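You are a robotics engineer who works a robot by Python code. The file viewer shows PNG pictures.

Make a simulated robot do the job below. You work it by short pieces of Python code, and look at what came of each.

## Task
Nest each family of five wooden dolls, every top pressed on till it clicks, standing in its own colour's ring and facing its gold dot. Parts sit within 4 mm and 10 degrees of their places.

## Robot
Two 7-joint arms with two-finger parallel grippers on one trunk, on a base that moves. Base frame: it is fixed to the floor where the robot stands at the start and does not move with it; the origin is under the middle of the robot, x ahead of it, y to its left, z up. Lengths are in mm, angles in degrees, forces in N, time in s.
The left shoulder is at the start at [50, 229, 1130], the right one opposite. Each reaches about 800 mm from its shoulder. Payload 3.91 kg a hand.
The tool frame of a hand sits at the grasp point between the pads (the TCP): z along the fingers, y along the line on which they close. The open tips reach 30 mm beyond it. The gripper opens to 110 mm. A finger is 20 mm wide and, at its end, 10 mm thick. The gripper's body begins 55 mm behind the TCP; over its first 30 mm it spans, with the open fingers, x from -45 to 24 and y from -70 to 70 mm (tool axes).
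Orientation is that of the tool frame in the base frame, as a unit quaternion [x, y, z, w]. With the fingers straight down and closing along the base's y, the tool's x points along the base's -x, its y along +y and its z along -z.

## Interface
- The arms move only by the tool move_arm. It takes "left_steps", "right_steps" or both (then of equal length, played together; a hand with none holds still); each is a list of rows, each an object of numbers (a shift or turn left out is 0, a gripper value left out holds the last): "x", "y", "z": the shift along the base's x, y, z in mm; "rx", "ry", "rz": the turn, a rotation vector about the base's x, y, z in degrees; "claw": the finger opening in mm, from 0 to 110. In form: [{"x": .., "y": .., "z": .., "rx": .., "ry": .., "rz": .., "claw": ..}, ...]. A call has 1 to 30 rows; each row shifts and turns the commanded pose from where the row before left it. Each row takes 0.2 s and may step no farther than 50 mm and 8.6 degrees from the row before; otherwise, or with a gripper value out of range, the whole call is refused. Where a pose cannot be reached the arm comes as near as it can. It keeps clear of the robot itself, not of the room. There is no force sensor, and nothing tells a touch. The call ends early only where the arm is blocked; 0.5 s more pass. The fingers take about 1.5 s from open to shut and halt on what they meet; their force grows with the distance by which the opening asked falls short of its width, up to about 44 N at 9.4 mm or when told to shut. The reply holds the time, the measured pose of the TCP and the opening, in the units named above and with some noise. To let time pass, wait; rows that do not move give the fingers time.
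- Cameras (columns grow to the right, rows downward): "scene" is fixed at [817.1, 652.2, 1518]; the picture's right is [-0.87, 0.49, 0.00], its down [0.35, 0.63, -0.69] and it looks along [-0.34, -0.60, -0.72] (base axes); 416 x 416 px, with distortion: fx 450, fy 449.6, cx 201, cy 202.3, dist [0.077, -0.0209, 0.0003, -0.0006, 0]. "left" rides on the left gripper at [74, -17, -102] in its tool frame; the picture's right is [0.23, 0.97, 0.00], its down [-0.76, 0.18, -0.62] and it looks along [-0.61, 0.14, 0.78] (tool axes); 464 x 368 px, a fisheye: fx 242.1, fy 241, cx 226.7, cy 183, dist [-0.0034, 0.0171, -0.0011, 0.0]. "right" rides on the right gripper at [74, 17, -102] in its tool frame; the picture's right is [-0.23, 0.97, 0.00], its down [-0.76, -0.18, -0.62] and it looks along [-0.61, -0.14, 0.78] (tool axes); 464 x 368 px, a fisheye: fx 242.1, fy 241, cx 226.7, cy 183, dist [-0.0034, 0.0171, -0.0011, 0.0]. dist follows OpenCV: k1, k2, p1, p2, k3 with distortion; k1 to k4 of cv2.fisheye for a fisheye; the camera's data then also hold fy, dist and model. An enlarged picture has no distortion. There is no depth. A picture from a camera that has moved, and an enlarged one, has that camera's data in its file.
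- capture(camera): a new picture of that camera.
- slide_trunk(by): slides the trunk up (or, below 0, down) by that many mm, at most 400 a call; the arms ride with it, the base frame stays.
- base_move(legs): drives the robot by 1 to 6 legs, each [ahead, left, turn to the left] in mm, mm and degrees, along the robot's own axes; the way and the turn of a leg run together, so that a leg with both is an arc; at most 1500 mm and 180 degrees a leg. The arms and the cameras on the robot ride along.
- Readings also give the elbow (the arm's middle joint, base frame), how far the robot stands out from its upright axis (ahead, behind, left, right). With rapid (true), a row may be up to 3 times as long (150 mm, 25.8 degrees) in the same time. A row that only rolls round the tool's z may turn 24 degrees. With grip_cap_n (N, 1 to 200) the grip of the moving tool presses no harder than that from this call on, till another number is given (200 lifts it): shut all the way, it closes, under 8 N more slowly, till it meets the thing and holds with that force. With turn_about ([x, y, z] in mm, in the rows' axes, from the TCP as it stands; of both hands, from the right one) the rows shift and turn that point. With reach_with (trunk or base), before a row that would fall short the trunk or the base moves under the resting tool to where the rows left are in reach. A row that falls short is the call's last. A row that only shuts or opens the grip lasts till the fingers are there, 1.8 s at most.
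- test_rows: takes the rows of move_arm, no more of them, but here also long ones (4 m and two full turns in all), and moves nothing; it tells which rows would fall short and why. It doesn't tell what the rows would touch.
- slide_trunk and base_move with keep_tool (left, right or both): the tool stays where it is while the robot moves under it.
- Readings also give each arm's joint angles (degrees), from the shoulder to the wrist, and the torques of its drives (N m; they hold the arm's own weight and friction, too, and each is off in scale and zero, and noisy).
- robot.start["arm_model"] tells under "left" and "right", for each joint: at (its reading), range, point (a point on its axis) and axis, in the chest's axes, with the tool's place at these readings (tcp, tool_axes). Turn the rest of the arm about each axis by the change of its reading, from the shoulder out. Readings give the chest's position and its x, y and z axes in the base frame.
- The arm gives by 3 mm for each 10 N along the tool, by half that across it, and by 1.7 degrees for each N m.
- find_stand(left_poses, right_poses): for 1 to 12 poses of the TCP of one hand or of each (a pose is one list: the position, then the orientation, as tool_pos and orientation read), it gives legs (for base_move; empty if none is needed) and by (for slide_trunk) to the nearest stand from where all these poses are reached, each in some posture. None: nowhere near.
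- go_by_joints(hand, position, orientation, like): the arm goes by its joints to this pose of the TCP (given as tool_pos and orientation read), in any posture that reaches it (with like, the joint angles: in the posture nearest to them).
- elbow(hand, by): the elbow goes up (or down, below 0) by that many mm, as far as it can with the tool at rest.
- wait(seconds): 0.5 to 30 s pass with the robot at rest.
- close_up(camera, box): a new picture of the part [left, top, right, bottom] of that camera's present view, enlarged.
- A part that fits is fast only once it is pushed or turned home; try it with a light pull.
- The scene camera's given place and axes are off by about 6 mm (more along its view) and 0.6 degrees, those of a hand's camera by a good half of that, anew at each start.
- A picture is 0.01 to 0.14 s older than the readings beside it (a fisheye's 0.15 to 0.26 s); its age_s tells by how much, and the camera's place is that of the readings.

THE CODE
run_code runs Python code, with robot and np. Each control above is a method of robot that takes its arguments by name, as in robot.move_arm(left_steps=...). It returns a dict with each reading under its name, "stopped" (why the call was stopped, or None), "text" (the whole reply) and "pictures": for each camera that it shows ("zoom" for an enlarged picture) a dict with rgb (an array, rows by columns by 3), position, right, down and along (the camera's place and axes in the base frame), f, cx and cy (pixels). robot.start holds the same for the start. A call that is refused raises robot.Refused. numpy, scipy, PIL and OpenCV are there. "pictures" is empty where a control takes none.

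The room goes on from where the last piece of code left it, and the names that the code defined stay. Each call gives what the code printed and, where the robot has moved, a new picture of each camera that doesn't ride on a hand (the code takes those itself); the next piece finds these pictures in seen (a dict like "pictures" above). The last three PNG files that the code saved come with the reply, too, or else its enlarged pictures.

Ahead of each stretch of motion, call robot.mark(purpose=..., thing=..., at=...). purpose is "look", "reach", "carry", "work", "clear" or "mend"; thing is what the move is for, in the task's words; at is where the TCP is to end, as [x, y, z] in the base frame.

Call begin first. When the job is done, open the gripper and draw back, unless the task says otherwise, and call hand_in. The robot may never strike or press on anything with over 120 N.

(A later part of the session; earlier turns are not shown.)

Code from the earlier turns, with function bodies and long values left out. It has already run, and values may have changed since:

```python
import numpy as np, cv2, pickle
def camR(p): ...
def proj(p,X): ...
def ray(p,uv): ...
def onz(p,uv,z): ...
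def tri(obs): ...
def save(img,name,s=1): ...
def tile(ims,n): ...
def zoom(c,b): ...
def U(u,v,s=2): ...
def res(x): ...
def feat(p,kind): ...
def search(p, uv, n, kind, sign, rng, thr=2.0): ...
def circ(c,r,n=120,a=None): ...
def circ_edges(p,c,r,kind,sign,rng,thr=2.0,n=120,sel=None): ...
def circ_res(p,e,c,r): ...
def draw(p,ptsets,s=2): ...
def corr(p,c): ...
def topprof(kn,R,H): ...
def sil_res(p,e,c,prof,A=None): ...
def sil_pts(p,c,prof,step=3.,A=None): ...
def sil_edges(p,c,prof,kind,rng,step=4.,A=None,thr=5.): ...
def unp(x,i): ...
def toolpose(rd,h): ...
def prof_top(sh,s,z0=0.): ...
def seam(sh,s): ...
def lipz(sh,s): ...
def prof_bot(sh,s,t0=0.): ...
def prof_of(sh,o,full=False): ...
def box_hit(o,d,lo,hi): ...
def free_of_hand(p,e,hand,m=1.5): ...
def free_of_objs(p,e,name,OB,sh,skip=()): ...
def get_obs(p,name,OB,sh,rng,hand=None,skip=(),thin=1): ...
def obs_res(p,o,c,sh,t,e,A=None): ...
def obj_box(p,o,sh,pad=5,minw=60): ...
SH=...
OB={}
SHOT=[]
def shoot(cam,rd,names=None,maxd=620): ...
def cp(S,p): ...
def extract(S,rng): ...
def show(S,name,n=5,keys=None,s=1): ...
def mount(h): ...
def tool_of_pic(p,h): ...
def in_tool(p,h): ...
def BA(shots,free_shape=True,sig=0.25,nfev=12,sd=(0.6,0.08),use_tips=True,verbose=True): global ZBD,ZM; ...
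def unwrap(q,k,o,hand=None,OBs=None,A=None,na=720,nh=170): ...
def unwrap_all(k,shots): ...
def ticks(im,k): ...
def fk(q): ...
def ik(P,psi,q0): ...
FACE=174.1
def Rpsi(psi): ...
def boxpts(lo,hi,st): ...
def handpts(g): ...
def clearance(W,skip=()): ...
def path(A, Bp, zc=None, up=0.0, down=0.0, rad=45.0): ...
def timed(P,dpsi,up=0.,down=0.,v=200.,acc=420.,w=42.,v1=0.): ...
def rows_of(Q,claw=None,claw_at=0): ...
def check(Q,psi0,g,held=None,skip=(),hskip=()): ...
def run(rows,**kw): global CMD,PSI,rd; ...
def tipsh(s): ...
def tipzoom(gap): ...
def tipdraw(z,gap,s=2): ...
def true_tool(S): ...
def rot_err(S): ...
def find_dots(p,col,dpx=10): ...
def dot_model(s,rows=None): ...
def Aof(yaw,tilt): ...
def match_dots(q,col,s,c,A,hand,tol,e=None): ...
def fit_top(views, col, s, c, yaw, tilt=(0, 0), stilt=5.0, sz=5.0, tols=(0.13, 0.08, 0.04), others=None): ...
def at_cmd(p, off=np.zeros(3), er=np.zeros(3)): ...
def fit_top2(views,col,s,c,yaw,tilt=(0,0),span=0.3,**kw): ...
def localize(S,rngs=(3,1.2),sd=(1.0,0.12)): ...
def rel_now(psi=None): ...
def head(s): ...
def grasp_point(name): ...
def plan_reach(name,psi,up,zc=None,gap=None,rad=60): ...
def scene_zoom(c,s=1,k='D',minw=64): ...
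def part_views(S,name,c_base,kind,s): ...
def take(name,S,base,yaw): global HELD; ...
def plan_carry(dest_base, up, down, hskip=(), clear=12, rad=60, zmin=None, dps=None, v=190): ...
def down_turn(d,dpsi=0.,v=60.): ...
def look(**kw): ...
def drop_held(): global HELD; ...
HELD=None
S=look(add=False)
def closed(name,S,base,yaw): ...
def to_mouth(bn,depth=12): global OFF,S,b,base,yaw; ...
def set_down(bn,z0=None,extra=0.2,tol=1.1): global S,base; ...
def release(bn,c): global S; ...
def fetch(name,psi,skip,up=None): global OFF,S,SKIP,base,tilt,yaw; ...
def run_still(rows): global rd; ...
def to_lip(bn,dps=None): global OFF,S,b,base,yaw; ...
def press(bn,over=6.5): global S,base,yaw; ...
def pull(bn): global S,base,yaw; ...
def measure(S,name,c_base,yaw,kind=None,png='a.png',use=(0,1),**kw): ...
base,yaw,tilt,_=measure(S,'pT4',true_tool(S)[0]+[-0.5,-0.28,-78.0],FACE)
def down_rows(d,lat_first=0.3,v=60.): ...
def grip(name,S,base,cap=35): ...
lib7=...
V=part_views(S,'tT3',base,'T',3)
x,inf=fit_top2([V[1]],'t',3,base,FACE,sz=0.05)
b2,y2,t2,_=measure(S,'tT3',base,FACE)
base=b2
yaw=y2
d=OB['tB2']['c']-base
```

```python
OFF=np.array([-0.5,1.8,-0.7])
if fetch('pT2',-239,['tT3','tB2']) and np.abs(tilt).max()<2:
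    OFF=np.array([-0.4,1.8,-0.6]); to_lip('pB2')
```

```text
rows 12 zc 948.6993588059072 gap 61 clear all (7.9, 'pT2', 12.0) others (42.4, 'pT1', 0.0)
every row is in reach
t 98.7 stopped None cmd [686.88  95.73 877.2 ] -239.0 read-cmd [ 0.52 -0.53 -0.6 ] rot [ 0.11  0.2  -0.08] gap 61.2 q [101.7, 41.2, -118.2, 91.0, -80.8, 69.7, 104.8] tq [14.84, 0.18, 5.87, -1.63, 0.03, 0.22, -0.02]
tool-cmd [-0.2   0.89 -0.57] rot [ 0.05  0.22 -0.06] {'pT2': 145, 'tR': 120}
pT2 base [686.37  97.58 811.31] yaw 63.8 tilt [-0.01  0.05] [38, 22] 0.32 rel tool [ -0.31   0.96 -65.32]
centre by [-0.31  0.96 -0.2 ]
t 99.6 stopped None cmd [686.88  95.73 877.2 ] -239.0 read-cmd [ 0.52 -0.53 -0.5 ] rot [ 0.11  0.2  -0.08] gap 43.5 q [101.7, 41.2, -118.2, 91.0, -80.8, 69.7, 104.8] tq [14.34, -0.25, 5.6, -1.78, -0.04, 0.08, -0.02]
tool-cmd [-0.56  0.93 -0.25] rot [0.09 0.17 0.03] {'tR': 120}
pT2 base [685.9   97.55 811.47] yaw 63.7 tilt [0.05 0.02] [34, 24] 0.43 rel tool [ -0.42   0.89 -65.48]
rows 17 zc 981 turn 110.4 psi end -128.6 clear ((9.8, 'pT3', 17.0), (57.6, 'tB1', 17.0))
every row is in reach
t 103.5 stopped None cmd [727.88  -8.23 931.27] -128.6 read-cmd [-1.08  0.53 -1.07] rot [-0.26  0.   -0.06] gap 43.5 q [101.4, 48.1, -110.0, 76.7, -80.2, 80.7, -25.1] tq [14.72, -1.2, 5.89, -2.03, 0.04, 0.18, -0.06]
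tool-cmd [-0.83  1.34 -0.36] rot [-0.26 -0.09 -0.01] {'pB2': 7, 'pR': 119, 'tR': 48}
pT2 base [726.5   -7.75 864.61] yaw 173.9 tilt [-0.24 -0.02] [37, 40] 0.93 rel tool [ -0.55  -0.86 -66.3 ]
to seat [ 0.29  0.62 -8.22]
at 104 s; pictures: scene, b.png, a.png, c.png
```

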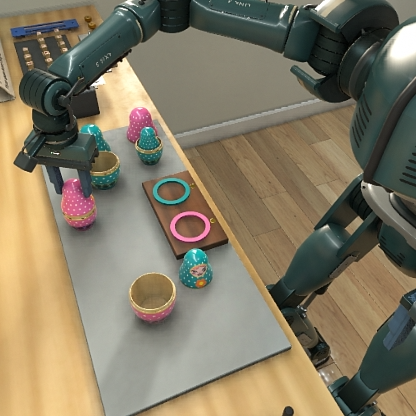

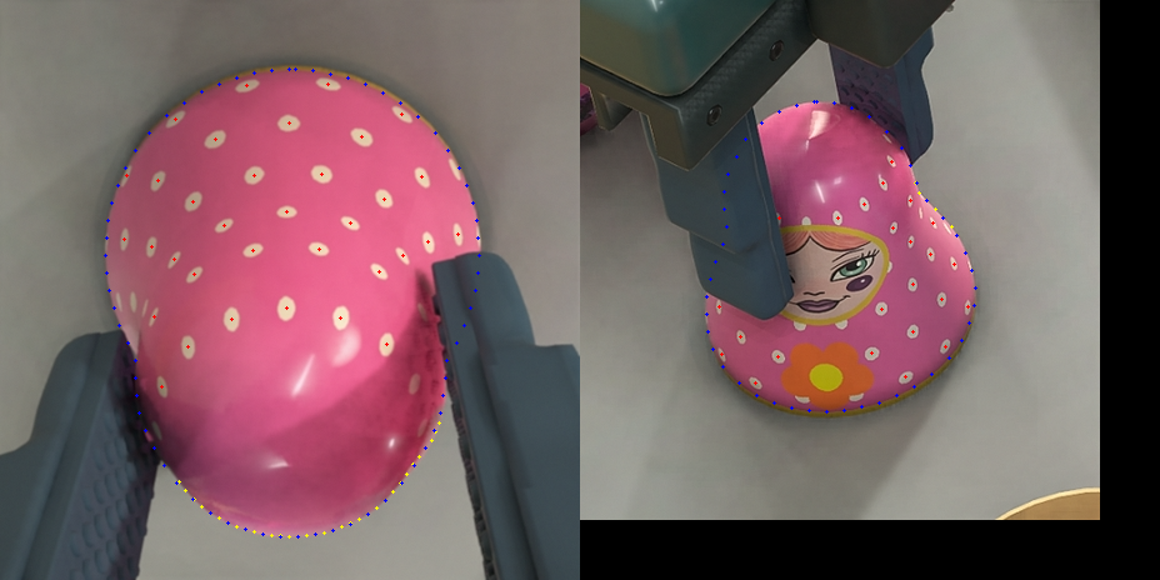

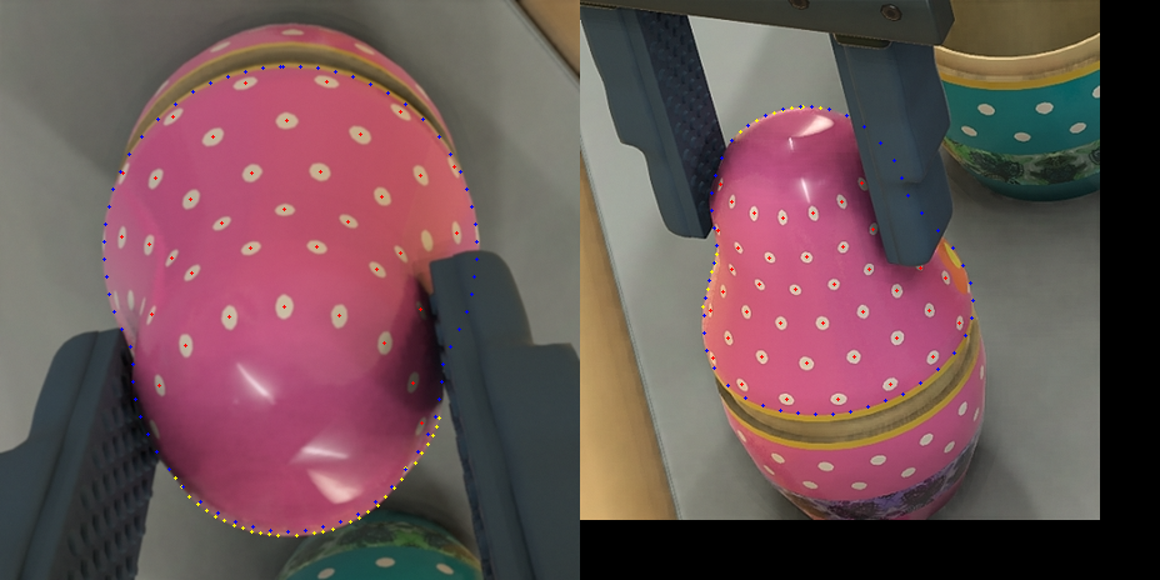

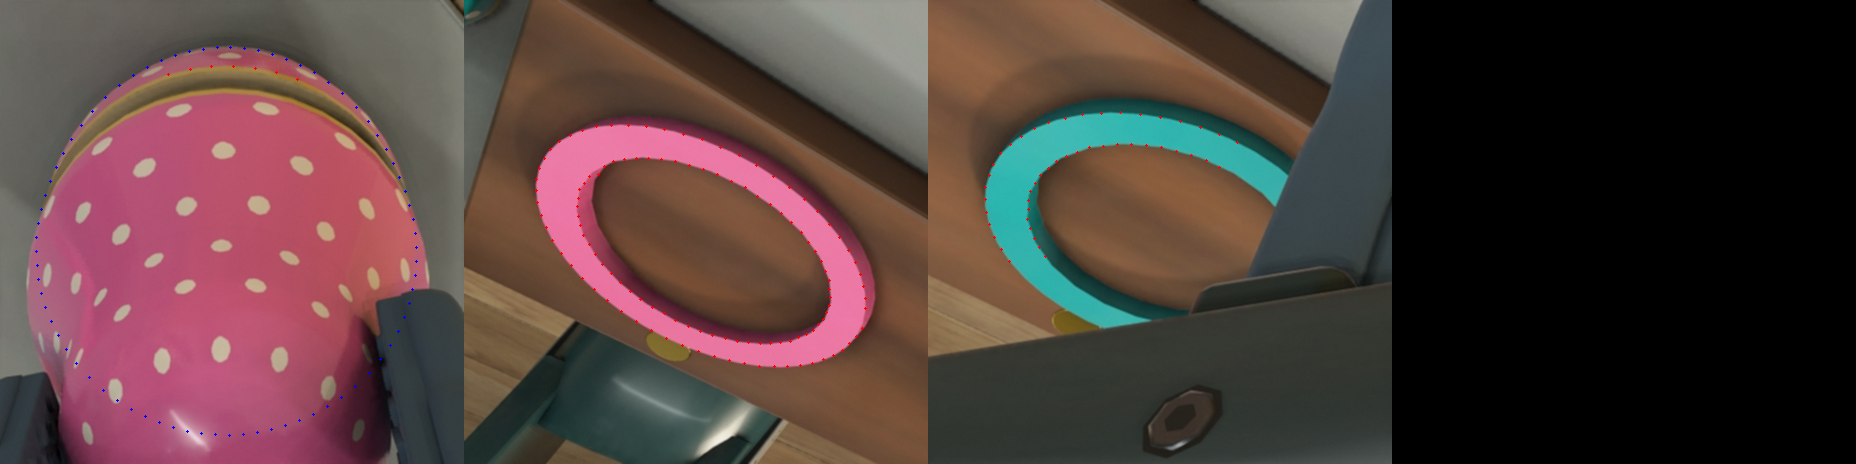

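```python
d=press('pB2',over=7.5)
if d[2]>-1.4: pull('pB2')
```

```text
t 105.4 stopped None cmd [728.17  -7.61 915.55] -128.6 read-cmd [0.23 1.11 6.65] rot [-0.01 -0.51 -0.06] gap 43.4 q [100.2, 48.0, -109.8, 76.6, -80.6, 79.4, -25.0] tq [7.97, -0.67, 2.06, -0.47, 0.34, -0.22, -0.01]
tool-cmd [-0.21  2.11  7.32] rot [ 0.02 -0.56 -0.12] {'pR': 118, 'tR': 42}
pT2 base [727.59  -6.58 856.81] yaw 174.1 tilt [-0.51 -0.07] [36, 39] 0.72 rel tool [ -0.37  -1.09 -66.06]
to seat [-0.8  -0.55 -0.42]
t 106.7 stopped None cmd [728.17  -7.61 935.55] -128.6 read-cmd [-0.47  1.01 -0.05] rot [ 0.05 -0.1  -0.06] gap 43.3 q [101.5, 48.3, -109.2, 76.6, -80.0, 81.4, -25.2] tq [15.11, -1.21, 6.01, -2.15, -0.03, 0.05, 0.02]
tool-cmd [-0.6   0.7  -0.77] rot [ 0.19 -0.16 -0.11] {'tR': 46}
pT2 base [726.79  -7.72 824.08] yaw 174.2 tilt [-0.15  0.17] [37, 40] 0.38 rel tool [  -0.78   -0.81 -110.7 ]
at 107 s; pictures: scene, b.png, a.png
```

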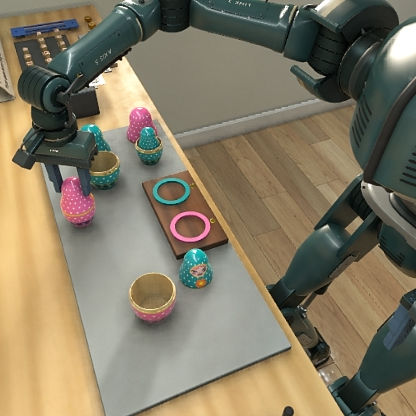

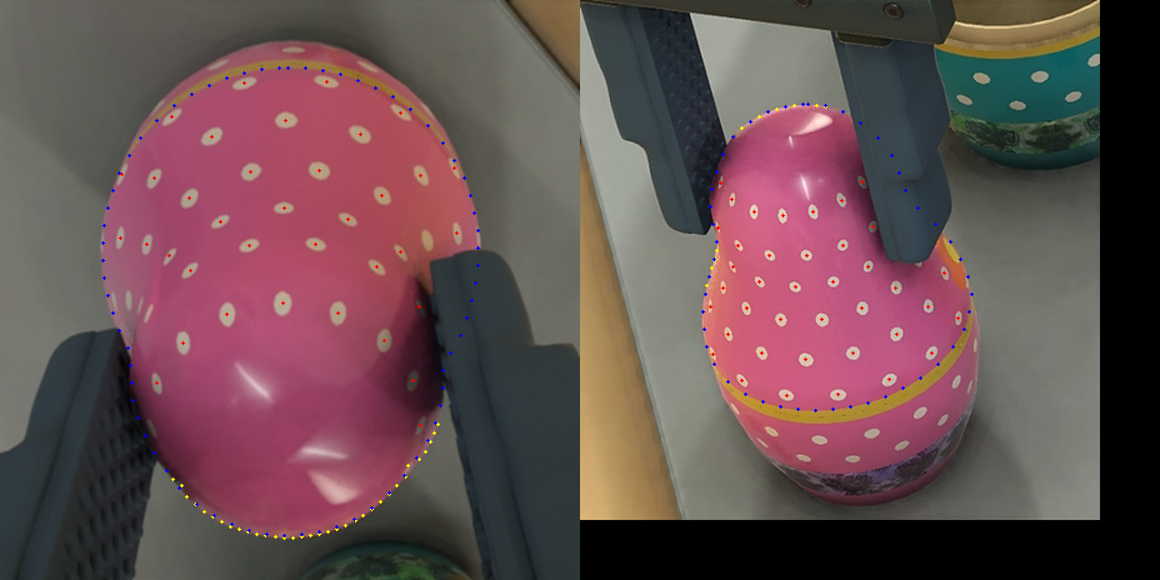

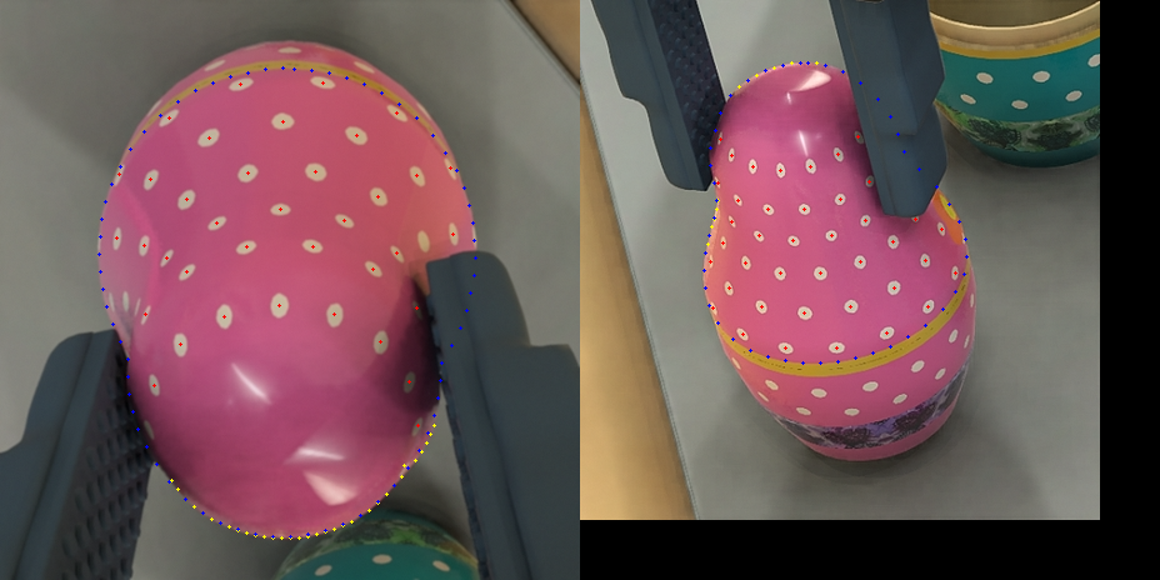

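```python
closed('pT2',S,base,yaw); OFF=np.array([-0.5,1.8,-0.7]); FLOOR=4.7
to_mouth('pB1',depth=9)
d=OB['pB1']['c']-base
if np.hypot(*d[:2])<3.5: set_down('pB1')
```

```text
rows 12 zc 999 turn -0.1 psi end -128.7 clear ((71.7, 'pB1', 12.0), (58.4, 'tB1', 0.0))
every row is in reach
t 109.6 stopped None cmd [684.49 247.02 973.91] -128.7 read-cmd [-1.09  1.48  0.39] rot [ 0.05 -0.1   0.04] gap 43.3 q [105.0, 22.2, -105.2, 85.9, -75.5, 81.7, 9.3] tq [15.2, 0.93, 5.97, -2.01, -0.09, 0.0, 0.03]
tool-cmd [-0.52  2.77 -0.57] rot [ 0.13 -0.1  -0.04] {'tT2': 16, 'pB1': 27}
pT2 base [683.12 248.79 862.65] yaw 174.2 tilt [-0.24  0.16] [37, 41] 0.4 rel tool [  -0.85   -1.   -110.68]
to floor [  0.09  -0.78 -46.57]
t 111.3 stopped None cmd [684.58 246.24 927.54] -128.7 read-cmd [-0.88 -0.44 -0.14] rot [ 0.05 -0.1   0.04] gap 43.3 q [100.7, 22.2, -107.4, 86.3, -79.2, 77.4, 9.9] tq [16.1, 0.42, 6.36, -1.97, 0.03, 0.14, -0.02]
tool-cmd [-0.3   1.19 -0.2 ] rot [ 0.06 -0.19  0.01] {'tT2': 13, 'pB1': 15}
base - floor centre [ 0.21 -1.58  0.57]
t 111.9 stopped None cmd [684.36 247.82 927.07] -128.7 read-cmd [-1.06  0.38  1.13] rot [ 0.05 -0.1   0.04] gap 43.3 q [100.6, 22.0, -107.4, 86.3, -79.2, 77.3, 10.1] tq [15.07, 0.07, 5.68, -2.18, -0.01, 0.06, 0.03]
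t 112.4 stopped None cmd [684.36 247.82 927.07] -128.7 read-cmd [-1.06  0.48  1.13] rot [ 0.05 -0.1   0.04] gap 59.5 q [100.6, 22.0, -107.4, 86.3, -79.2, 77.3, 10.1] tq [15.58, 0.73, 5.92, -2.2, -0.01, 0.09, -0.01]
tool-cmd [-0.4   1.37 -0.22] rot [ 0.14 -0.16  0.05] {'tT2': 15, 'pB1': 36}
pT2 base [683.15 248.14 816.13] yaw 174.2 tilt [-0.06  0.03] [33, 39] 0.38 rel tool [  -0.81   -1.05 -110.72]
off centre [-0.06  0.12  4.75]
at 112 s; pictures: scene, c.png, a.png
```

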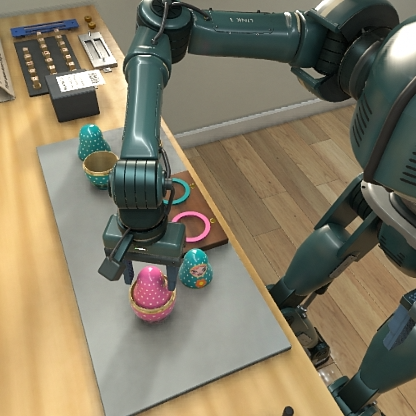

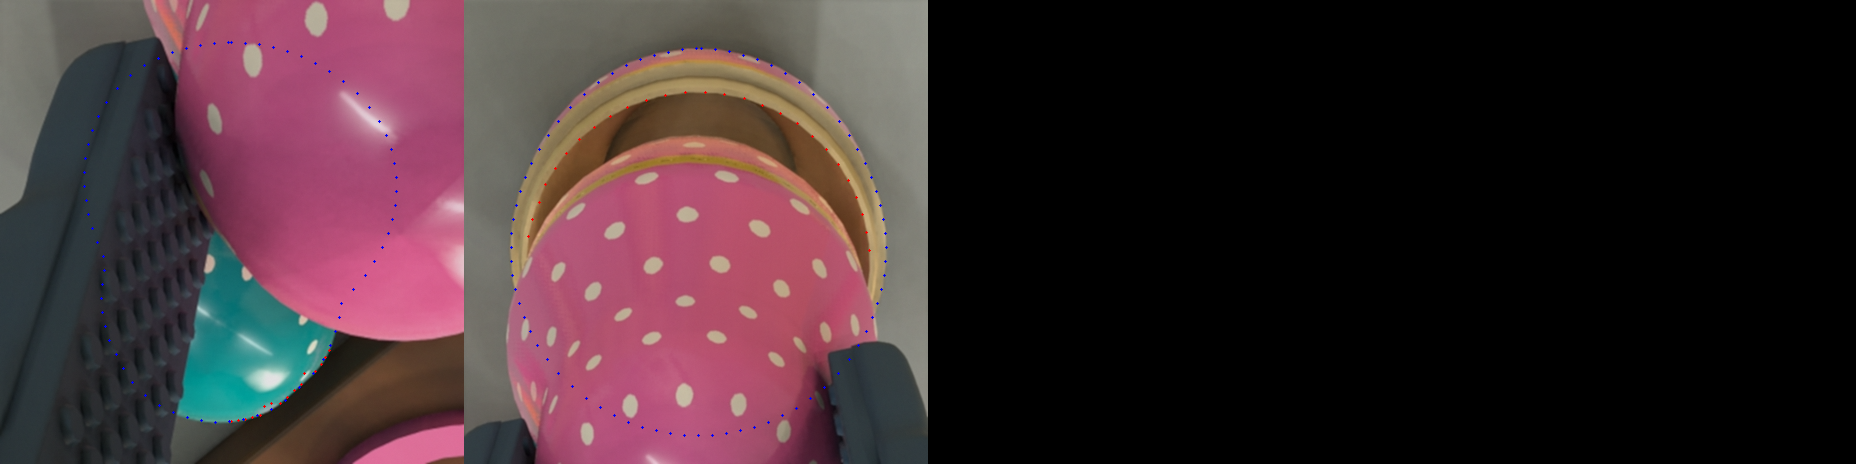

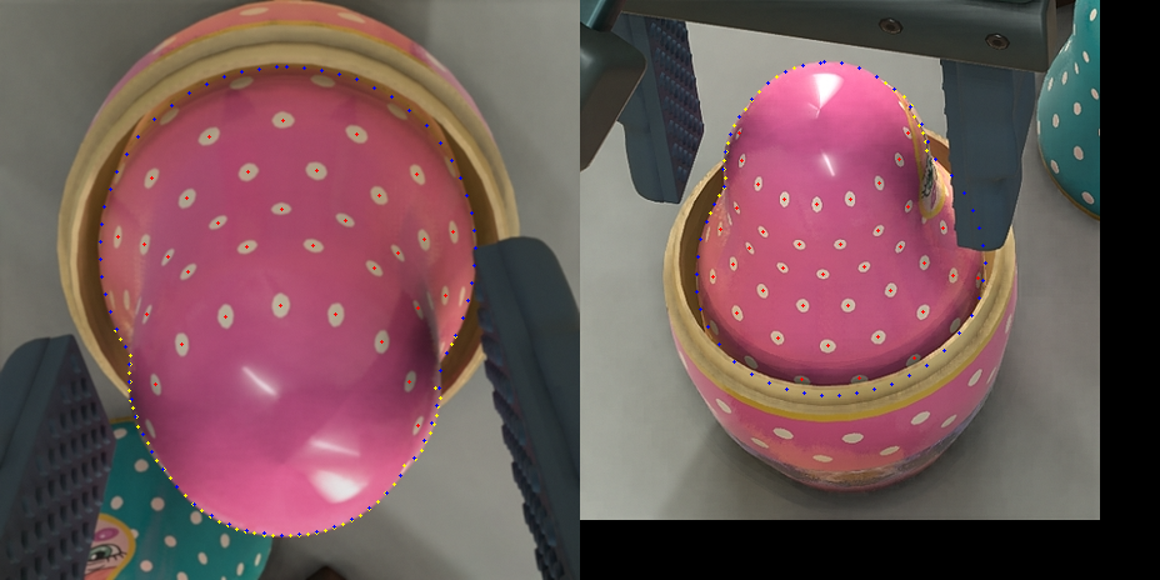

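```python
OFF=np.array([-0.6,1.6,-0.7])
if fetch('tT2',-128.7,['pT2','pB1']) and np.abs(tilt).max()<2:
    OFF=np.array([-1.2,1.4,-0.7]); to_lip('tB2')
```

```text
rows 9 zc 968.2486213113705 gap 61 clear all (7.6, 'pT2', 0.0) others (49.5, 'pR', 9.0)
every row is in reach
t 114.7 stopped None cmd [585.19 215.66 877.2 ] -128.7 read-cmd [ 1.01 -0.26 -1.2 ] rot [ 0.11  0.31 -0.01] gap 61.5 q [100.1, 32.6, -114.1, 111.7, -88.5, 69.7, 25.5] tq [13.36, 0.29, 5.67, -0.89, 0.0, 0.09, -0.01]
tool-cmd [ 0.33  0.93 -1.44] rot [-0.01  0.19  0.01] {'tT2': 122}
tT2 base [584.61 217.34 811.41] yaw 81.3 tilt [-0.01  0.01] [27, 31] 0.37 rel tool [ -0.91   0.74 -64.34]
centre by [-0.91  0.74  0.77]
t 115.9 stopped None cmd [585.19 215.66 877.2 ] -128.7 read-cmd [ 1.01 -0.26 -1.2 ] rot [ 0.11  0.31 -0.01] gap 43.5 q [100.1, 32.6, -114.0, 111.7, -88.5, 69.7, 25.5] tq [13.13, 0.23, 5.7, -1.2, 0.01, 0.09, -0.02]
tool-cmd [ 0.03  0.66 -1.26] rot [0.01 0.24 0.01] {}
tT2 base [585.11 216.48 811.11] yaw 81.0 tilt [0.02 0.02] [25, 30] 0.99 rel tool [ -0.1    0.17 -64.84]
rows 16 zc 981 turn 93.1 psi end -35.6 clear ((9.3, 'tT3', 16.0), (28.1, 'pR', 1.5))
every row is in reach
t 119.6 stopped None cmd [ 522.82 -127.26  930.72] -35.6 read-cmd [-1.22  2.16 -1.12] rot [ 0.    0.   -0.18] gap 43.5 q [106.7, 93.8, -107.5, 114.2, -91.2, 89.7, -123.8] tq [6.33, -2.39, 5.91, -0.8, 0.08, 0.18, 0.01]
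tool-cmd [-1.    2.56 -1.61] rot [ 0.13  0.08 -0.23] {'pT1': 81, 'tB1': 31, 'tB2': 8, 'tR': 80}
tT2 base [ 521.75 -124.66  864.65] yaw 174.0 tilt [0.32 0.1 ] [23, 33] 0.59 rel tool [ -0.07   0.05 -64.46]
to seat [-0.29 -1.32 -8.26]
at 120 s; pictures: scene, b.png, a.png, c.png
```

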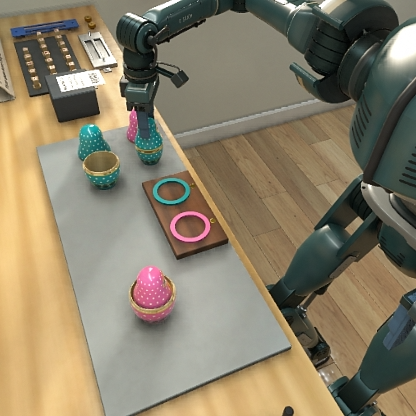

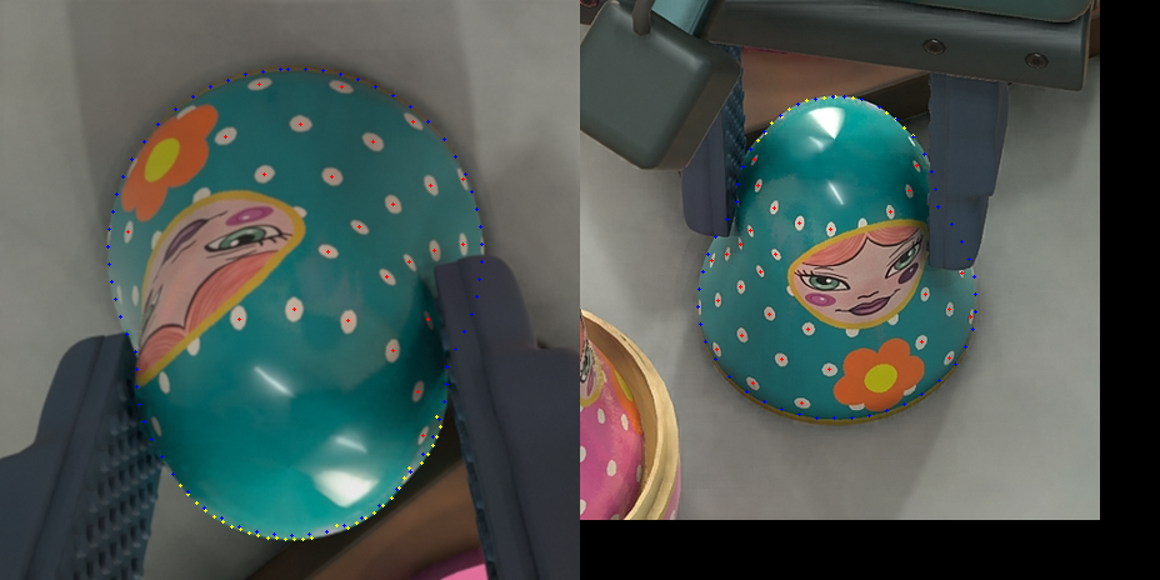

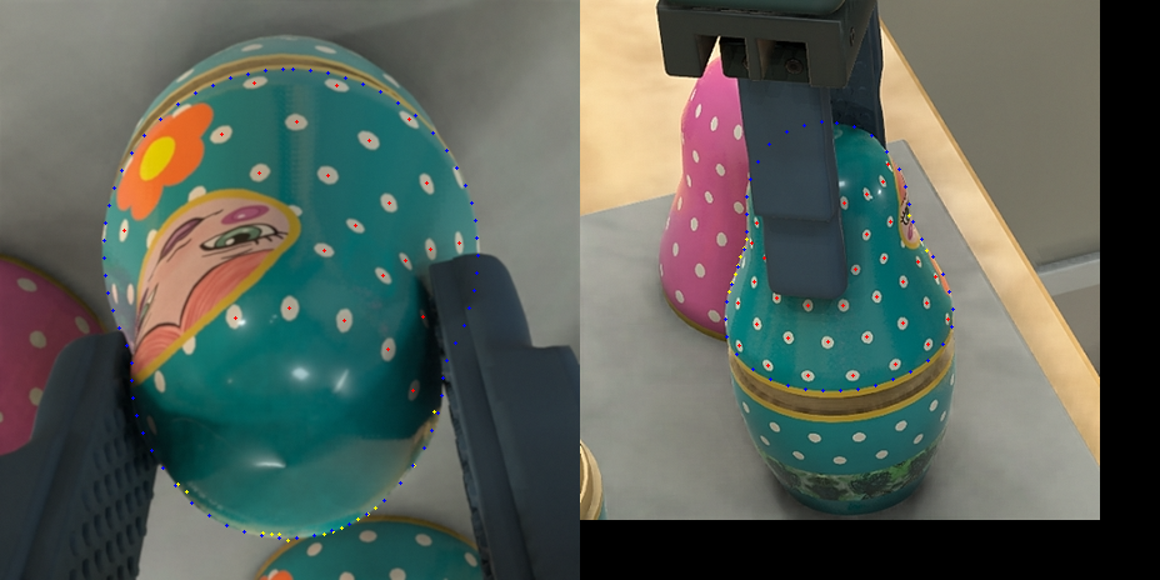

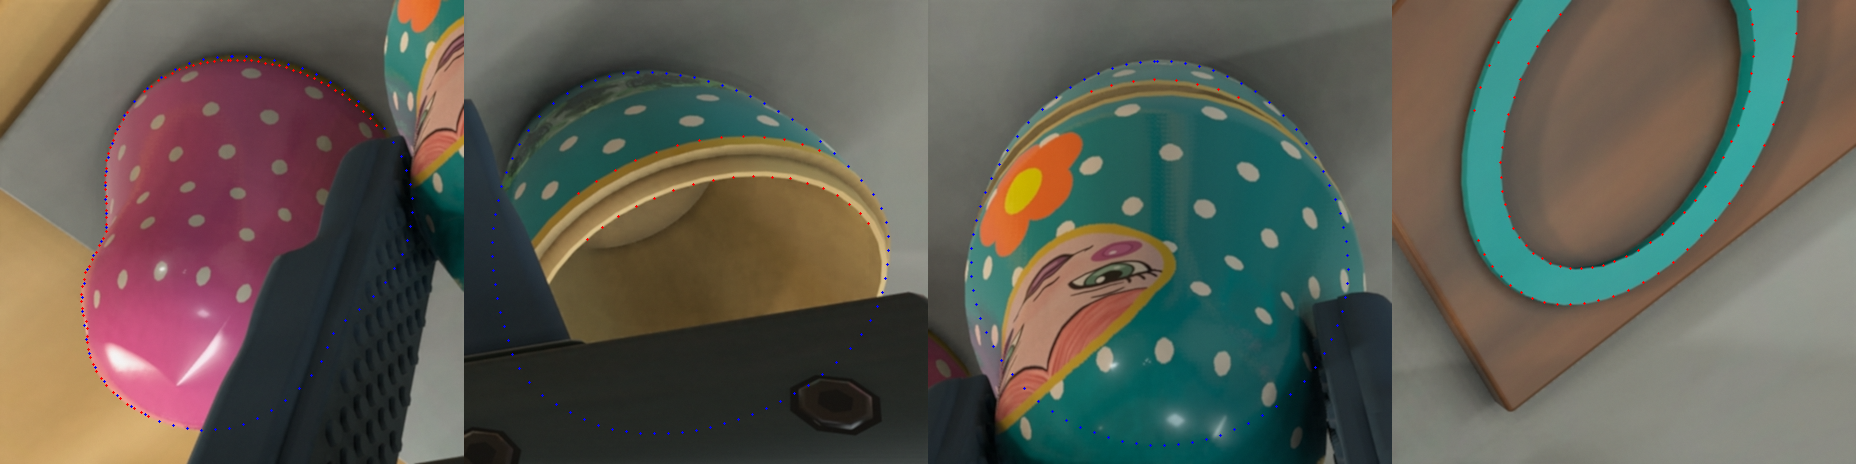

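```python
d=press('tB2',over=7.5)
if d[2]>-1.4: pull('tB2')
```

```text
t 121.5 stopped None cmd [ 522.53 -128.58  914.96] -35.6 read-cmd [1.07 2.88 7.14] rot [-0.4  -0.11  0.29] gap 43.5 q [105.3, 93.5, -107.9, 113.8, -92.1, 88.1, -124.4] tq [1.73, -1.57, 1.33, -0.69, 0.06, -0.78, 0.02]
tool-cmd [-0.04  2.42  6.15] rot [-0.2   0.    0.24] {'pT1': 83, 'tB1': 29, 'tR': 81}
tT2 base [ 522.29 -126.26  856.77] yaw 174.5 tilt [0.24 0.38] [25, 33] 0.43 rel tool [ -0.2   -0.1  -64.34]
to seat [-0.83  0.28 -0.38]
t 122.8 stopped None cmd [ 522.53 -128.58  934.96] -35.6 read-cmd [ 0.17 -0.52 -0.26] rot [0.29 0.15 0.29] gap 43.5 q [106.1, 93.9, -105.9, 113.8, -90.8, 90.6, -124.8] tq [6.11, -2.69, 5.94, -0.79, -0.02, 0.05, 0.03]
tool-cmd [-0.53  1.14 -1.28] rot [0.13 0.08 0.24] {'pT1': 82, 'tB1': 36, 'tR': 80}
tT2 base [ 521.33 -126.67  824.6 ] yaw 174.5 tilt [0.55 0.44] [24, 32] 0.49 rel tool [  -0.67    0.77 -109.08]
at 123 s; pictures: scene, b.png, a.png
```

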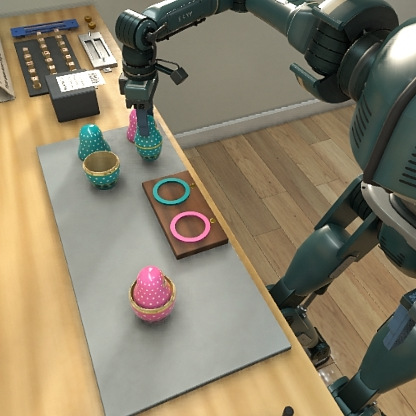

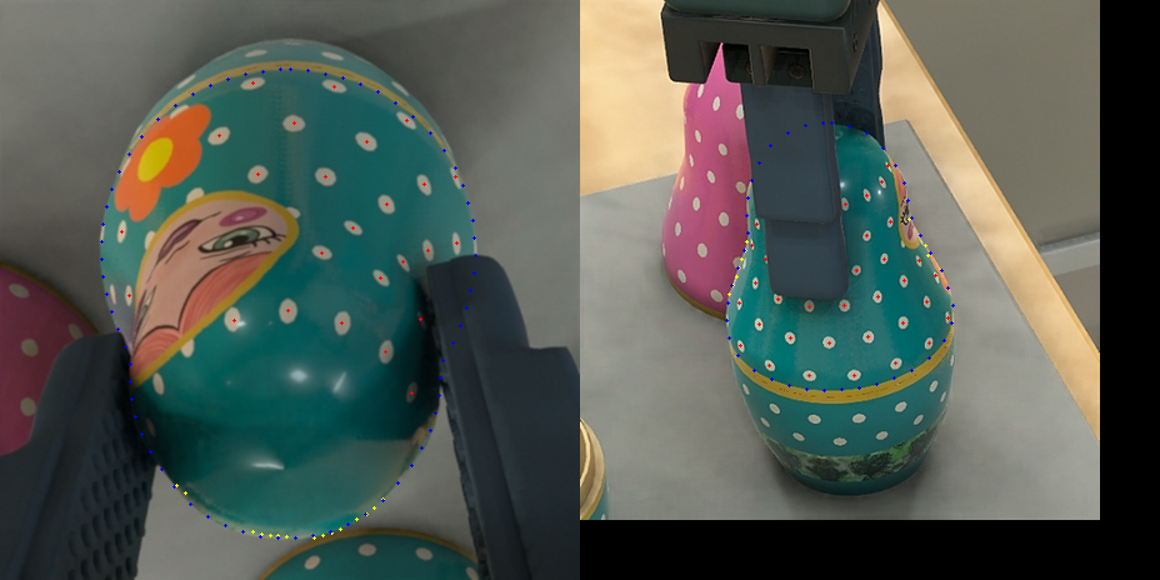

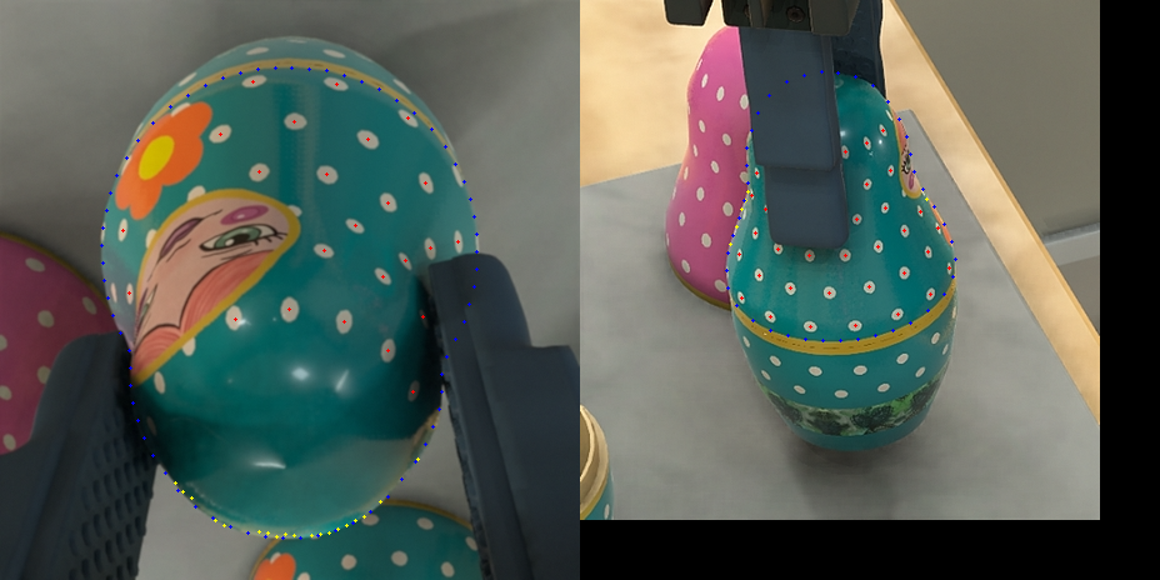

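```python
closed('tT2',S,base,yaw); OFF=np.array([-0.5,1.4,-0.9])
to_mouth('tB1',depth=9)
d=OB['tB1']['c']-base
if np.hypot(*d[:2])<3.5: set_down('tB1')
```

```text
rows 8 zc 997 turn -0.4 psi end -36.0 clear ((49.7, 'pT1', 0.0), (35.9, 'pT1', 0.0))
every row is in reach
t 124.9 stopped None cmd [ 644.96 -105.7   972.49] -36.0 read-cmd [ 1.94  1.4  -1.09] rot [0.14 0.07 0.1 ] gap 43.5 q [105.7, 69.7, -103.7, 89.8, -84.5, 91.1, -124.8] tq [10.79, -1.56, 6.38, -1.13, -0.03, 0.03, -0.01]
tool-cmd [ 0.76  1.65 -0.47] rot [0.06 0.   0.06] {'pT1': 114, 'tT1': 51, 'tB1': 27}
tT2 base [ 645.24 -103.37  862.74] yaw 174.0 tilt [0.54 0.35] [23, 28] 0.48 rel tool [  -0.48    0.68 -109.28]
to floor [ -1.46  -0.15 -46.66]
t 126.7 stopped None cmd [ 643.5  -105.85  926.03] -36.0 read-cmd [0.1  0.65 0.37] rot [0.14 0.07 0.1 ] gap 43.5 q [100.4, 70.3, -105.0, 90.7, -86.5, 84.7, -124.5] tq [11.61, -0.81, 6.22, -0.97, 0.02, 0.19, 0.01]
tool-cmd [ 0.27  1.49 -0.38] rot [ 0.06 -0.02  0.1 ] {'pT1': 111, 'tT1': 46, 'tB1': 17}
base - floor centre [-0.49 -0.16  0.29]
t 127.3 stopped None cmd [ 643.5  -105.85  926.03] -36.0 read-cmd [0.1  0.65 0.47] rot [0.14 0.07 0.1 ] gap 58.6 q [100.4, 70.3, -105.0, 90.7, -86.5, 84.7, -124.6] tq [10.7, -1.34, 6.14, -1.26, 0.02, 0.13, -0.02]
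tool-cmd [ 0.17  1.3  -0.2 ] rot [ 0.06 -0.03  0.07] {'pT1': 112, 'tT1': 42, 'tB1': 34}
tT2 base [ 643.17 -104.01  816.21] yaw 173.8 tilt [-0.08 -0.08] [26, 23] 0.47 rel tool [  -0.5     0.53 -109.62]
off centre [-0.61 -0.5   4.83]
at 127 s; pictures: scene, c.png, a.png
```

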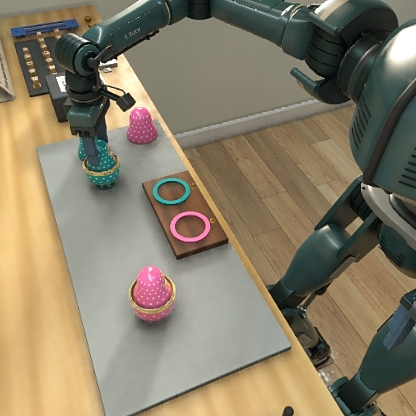

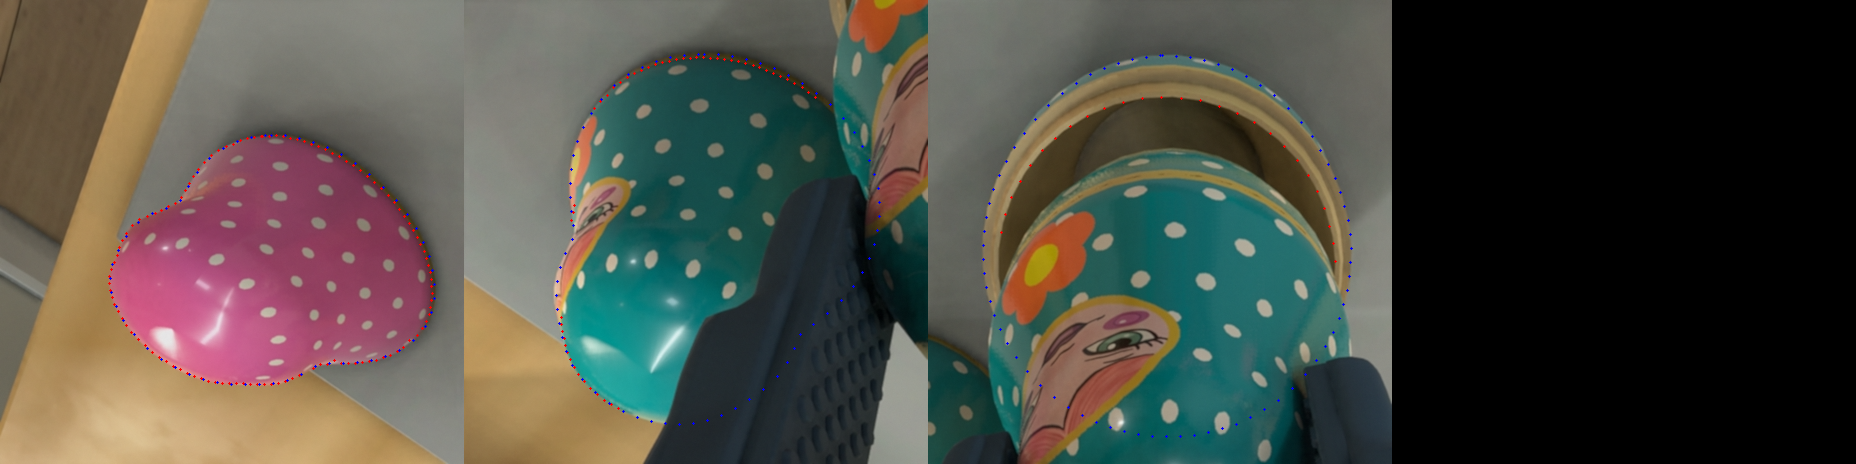

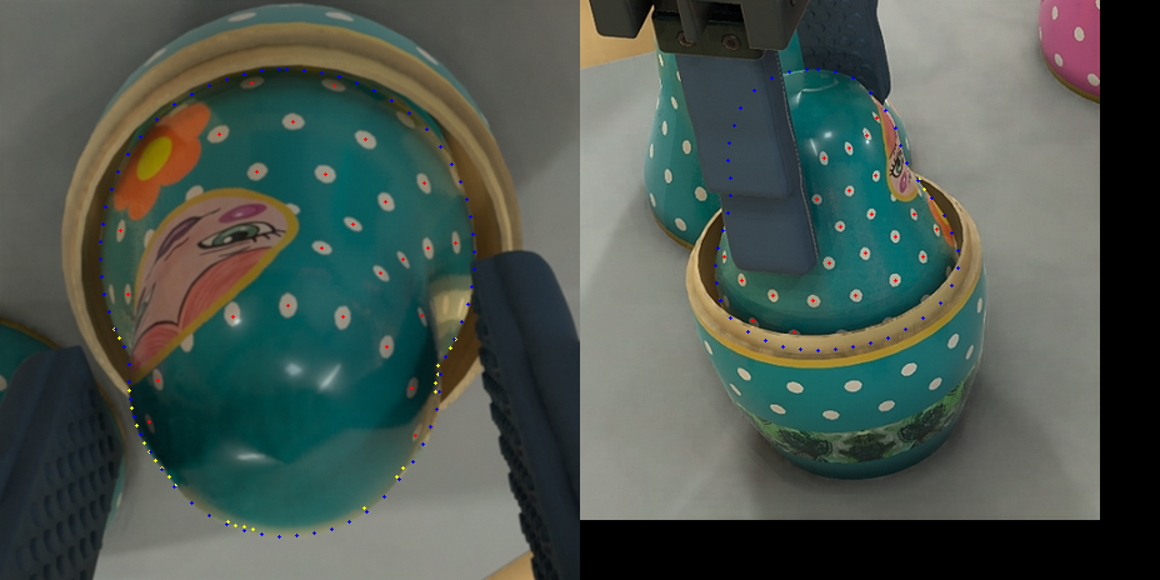

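```python
OFF=np.array([0.,1.4,-0.6])
if fetch('tT1',-36,['tT2','tB1']) and np.abs(tilt).max()<2:
    OFF=np.array([0.,1.4,-0.5]); to_lip('tB1')
ims=[]
for Sx in SHOT:
    if 'pT1' in Sx['pics']:
        im,w=unwrap(cp(Sx,Sx['pics']['pT1']),'pT1',Sx['OB']['pT1'],None); ims.append(ticks(im*(w>0)[...,None].astype(np.uint8),'pT1'))
save(tile(ims,2),'c.png',1.2)
```

```text
rows 9 zc 967.209663455221 gap 71 clear all (8.0, 'tT1', 9.0) others (49.8, 'extra', 9.0)
every row is in reach
t 129.6 stopped None cmd [ 629.77 -213.68  884.76] -36.0 read-cmd [1.63 0.58 0.14] rot [ 0.22 -0.07  0.11] gap 70.5 q [95.1, 74.6, -106.5, 75.8, -85.6, 79.0, -143.8] tq [10.55, -0.31, 5.77, -1.01, -0.02, 0.16, 0.02]
tool-cmd [ 0.35  1.46 -0.23] rot [ 0.21 -0.08  0.15] {'pT1': 88, 'tT1': 82, 'tB1': 52}
tT1 base [ 629.91 -212.08  811.51] yaw 193.8 tilt [ 0.04 -0.07] [26, 14] 0.72 rel tool [ -0.21   0.14 -73.03]
centre by [-0.21  0.14 -0.25]
t 130.6 stopped None cmd [ 629.77 -213.68  884.76] -36.0 read-cmd [1.63 0.58 0.24] rot [ 0.22 -0.07  0.11] gap 53.7 q [95.1, 74.6, -106.5, 75.8, -85.6, 79.1, -143.8] tq [10.2, -0.69, 5.89, -1.22, 0.04, 0.09, 0.01]
tool-cmd [ 0.42  1.72 -0.48] rot [ 0.19 -0.1   0.17] {'pT1': 89, 'tB1': 51}
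tT1 base [ 630.14 -211.77  811.7 ] yaw 193.8 tilt [ 0.1  -0.11] [26, 13] 0.75 rel tool [ -0.05   0.2  -72.59]
rows 10 zc 1012 turn -19.7 psi end -55.7 clear ((8.5, 'tT2', 10.0), (51.5, 'pT1', 0.0))
every row is in reach
t 133.1 stopped None cmd [ 643.77 -105.12  948.1 ] -55.7 read-cmd [1.23 0.72 0.  ] rot [ 0.26 -0.01  0.15] gap 53.7 q [102.6, 70.3, -104.0, 90.6, -85.5, 87.8, -104.9] tq [10.84, -1.26, 6.31, -1.09, -0.04, 0.09, 0.02]
tool-cmd [-0.23  1.03 -0.83] rot [0.3  0.12 0.23] {'pT1': 121}
tT1 base [ 643.64 -103.95  874.26] yaw 174.4 tilt [ 0.16 -0.07] [26, 33] 0.86 rel tool [  0.09   0.15 -73.  ]
to seat [ 0.15  0.43 -8.05]
at 133 s; pictures: scene, b.png, a.png, c.png
```

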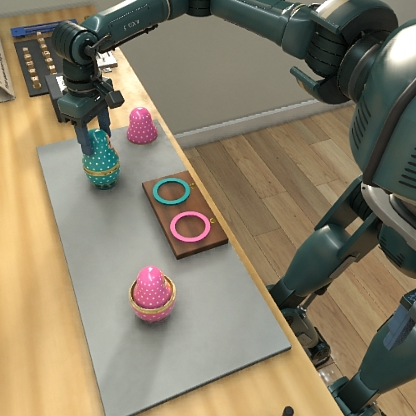

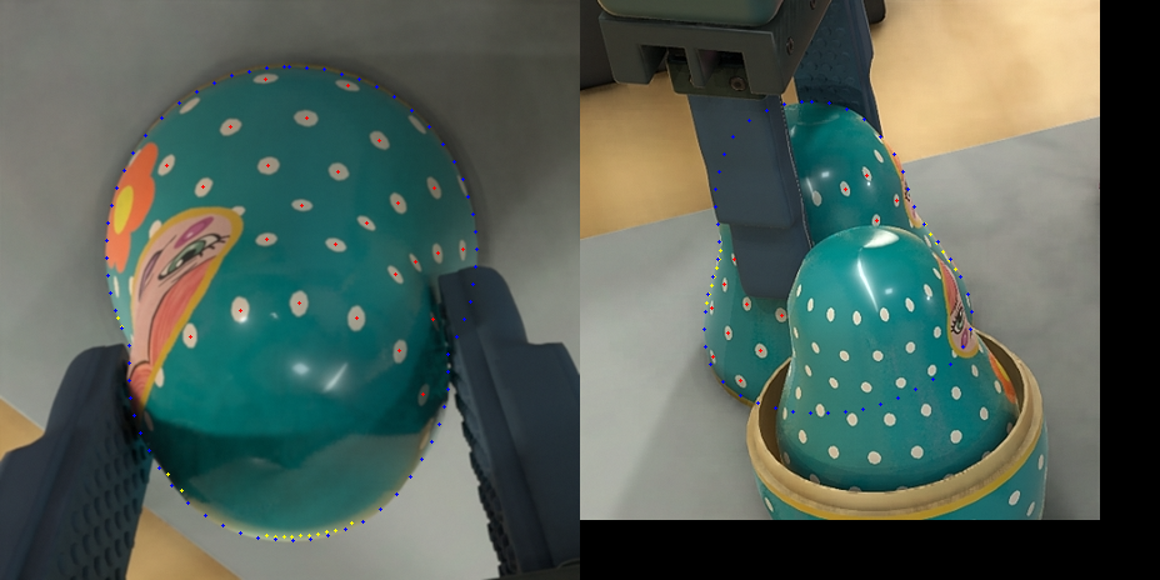

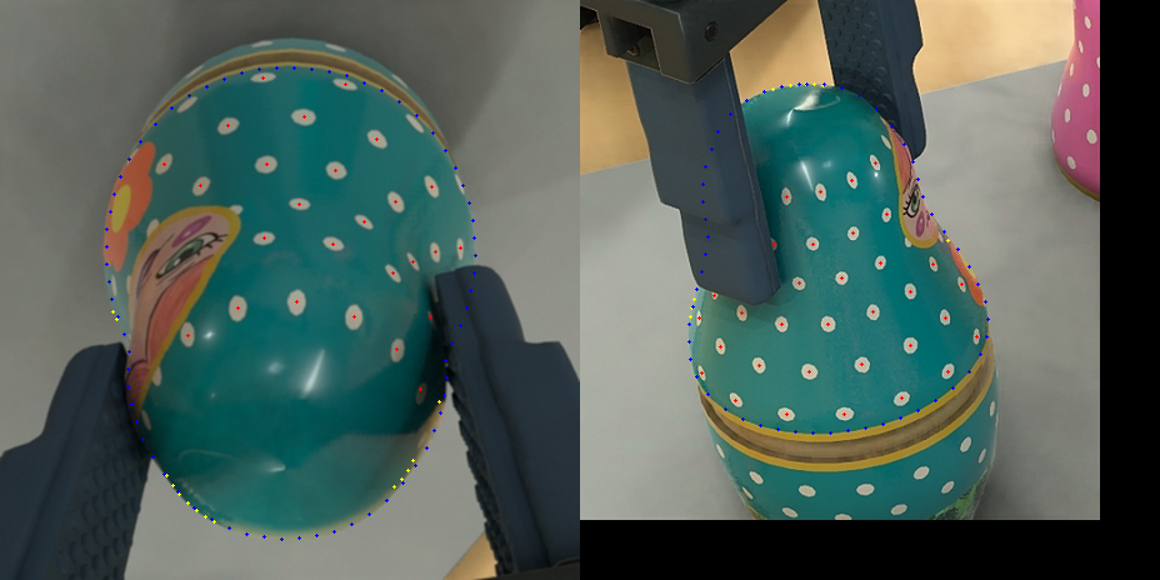

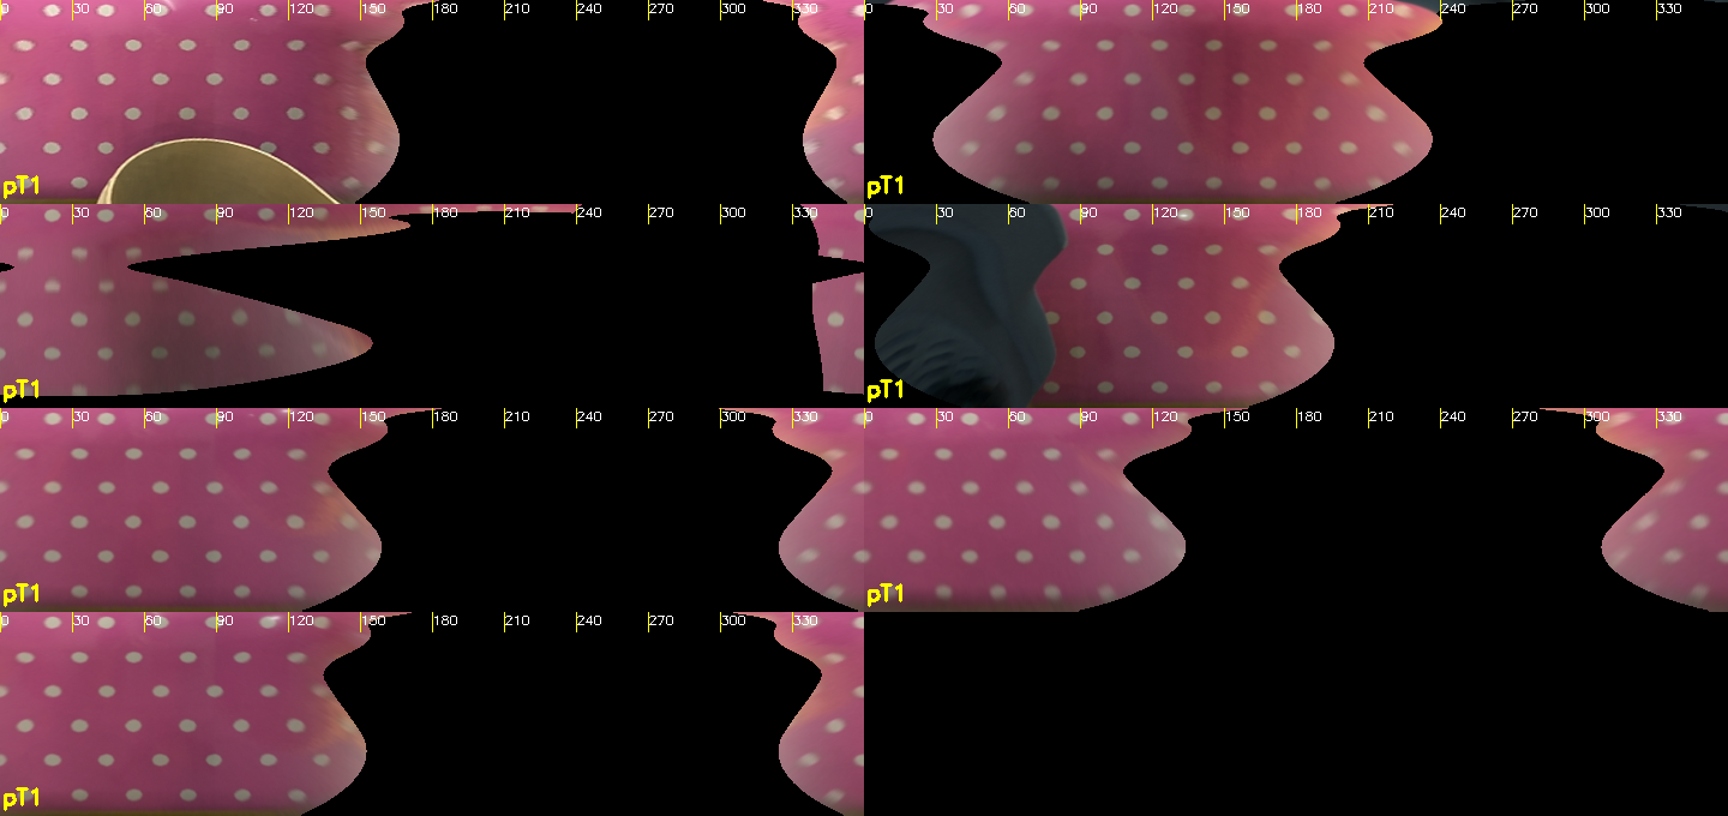

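```python
d=press('tB1',over=8)
if d[2]>-1.5: pull('tB1')
```

```text
t 135.0 stopped None cmd [ 643.92 -104.7   932.04] -55.7 read-cmd [ 0.58 -0.    7.36] rot [-0.26 -0.25  0.15] gap 53.7 q [101.5, 70.1, -104.1, 90.7, -86.3, 86.6, -104.6] tq [4.92, -1.67, 1.53, -0.25, 0.39, -0.52, 0.0]
tool-cmd [0.3  1.86 7.83] rot [-0.22 -0.11  0.09] {'pT1': 121}
tT1 base [ 644.09 -103.01  867.27] yaw 174.1 tilt [-0.2   0.02] [26, 33] 0.57 rel tool [ -0.13  -0.17 -72.6 ]
to seat [-0.31 -0.51 -1.07]
t 136.4 stopped None cmd [ 643.92 -104.7   952.04] -55.7 read-cmd [0.98 1.3  1.06] rot [0.05 0.1  0.15] gap 53.7 q [102.6, 70.3, -103.1, 90.9, -85.7, 88.7, -104.6] tq [11.8, -1.87, 6.68, -1.36, 0.06, 0.18, -0.03]
tool-cmd [-0.54  2.03 -0.95] rot [0.19 0.01 0.2 ] {'pT1': 123}
tT1 base [ 643.39 -102.53  823.35] yaw 174.2 tilt [0.05 0.01] [25, 33] 0.67 rel tool [   0.01    0.13 -127.75]
at 136 s; pictures: scene, b.png, a.png
```

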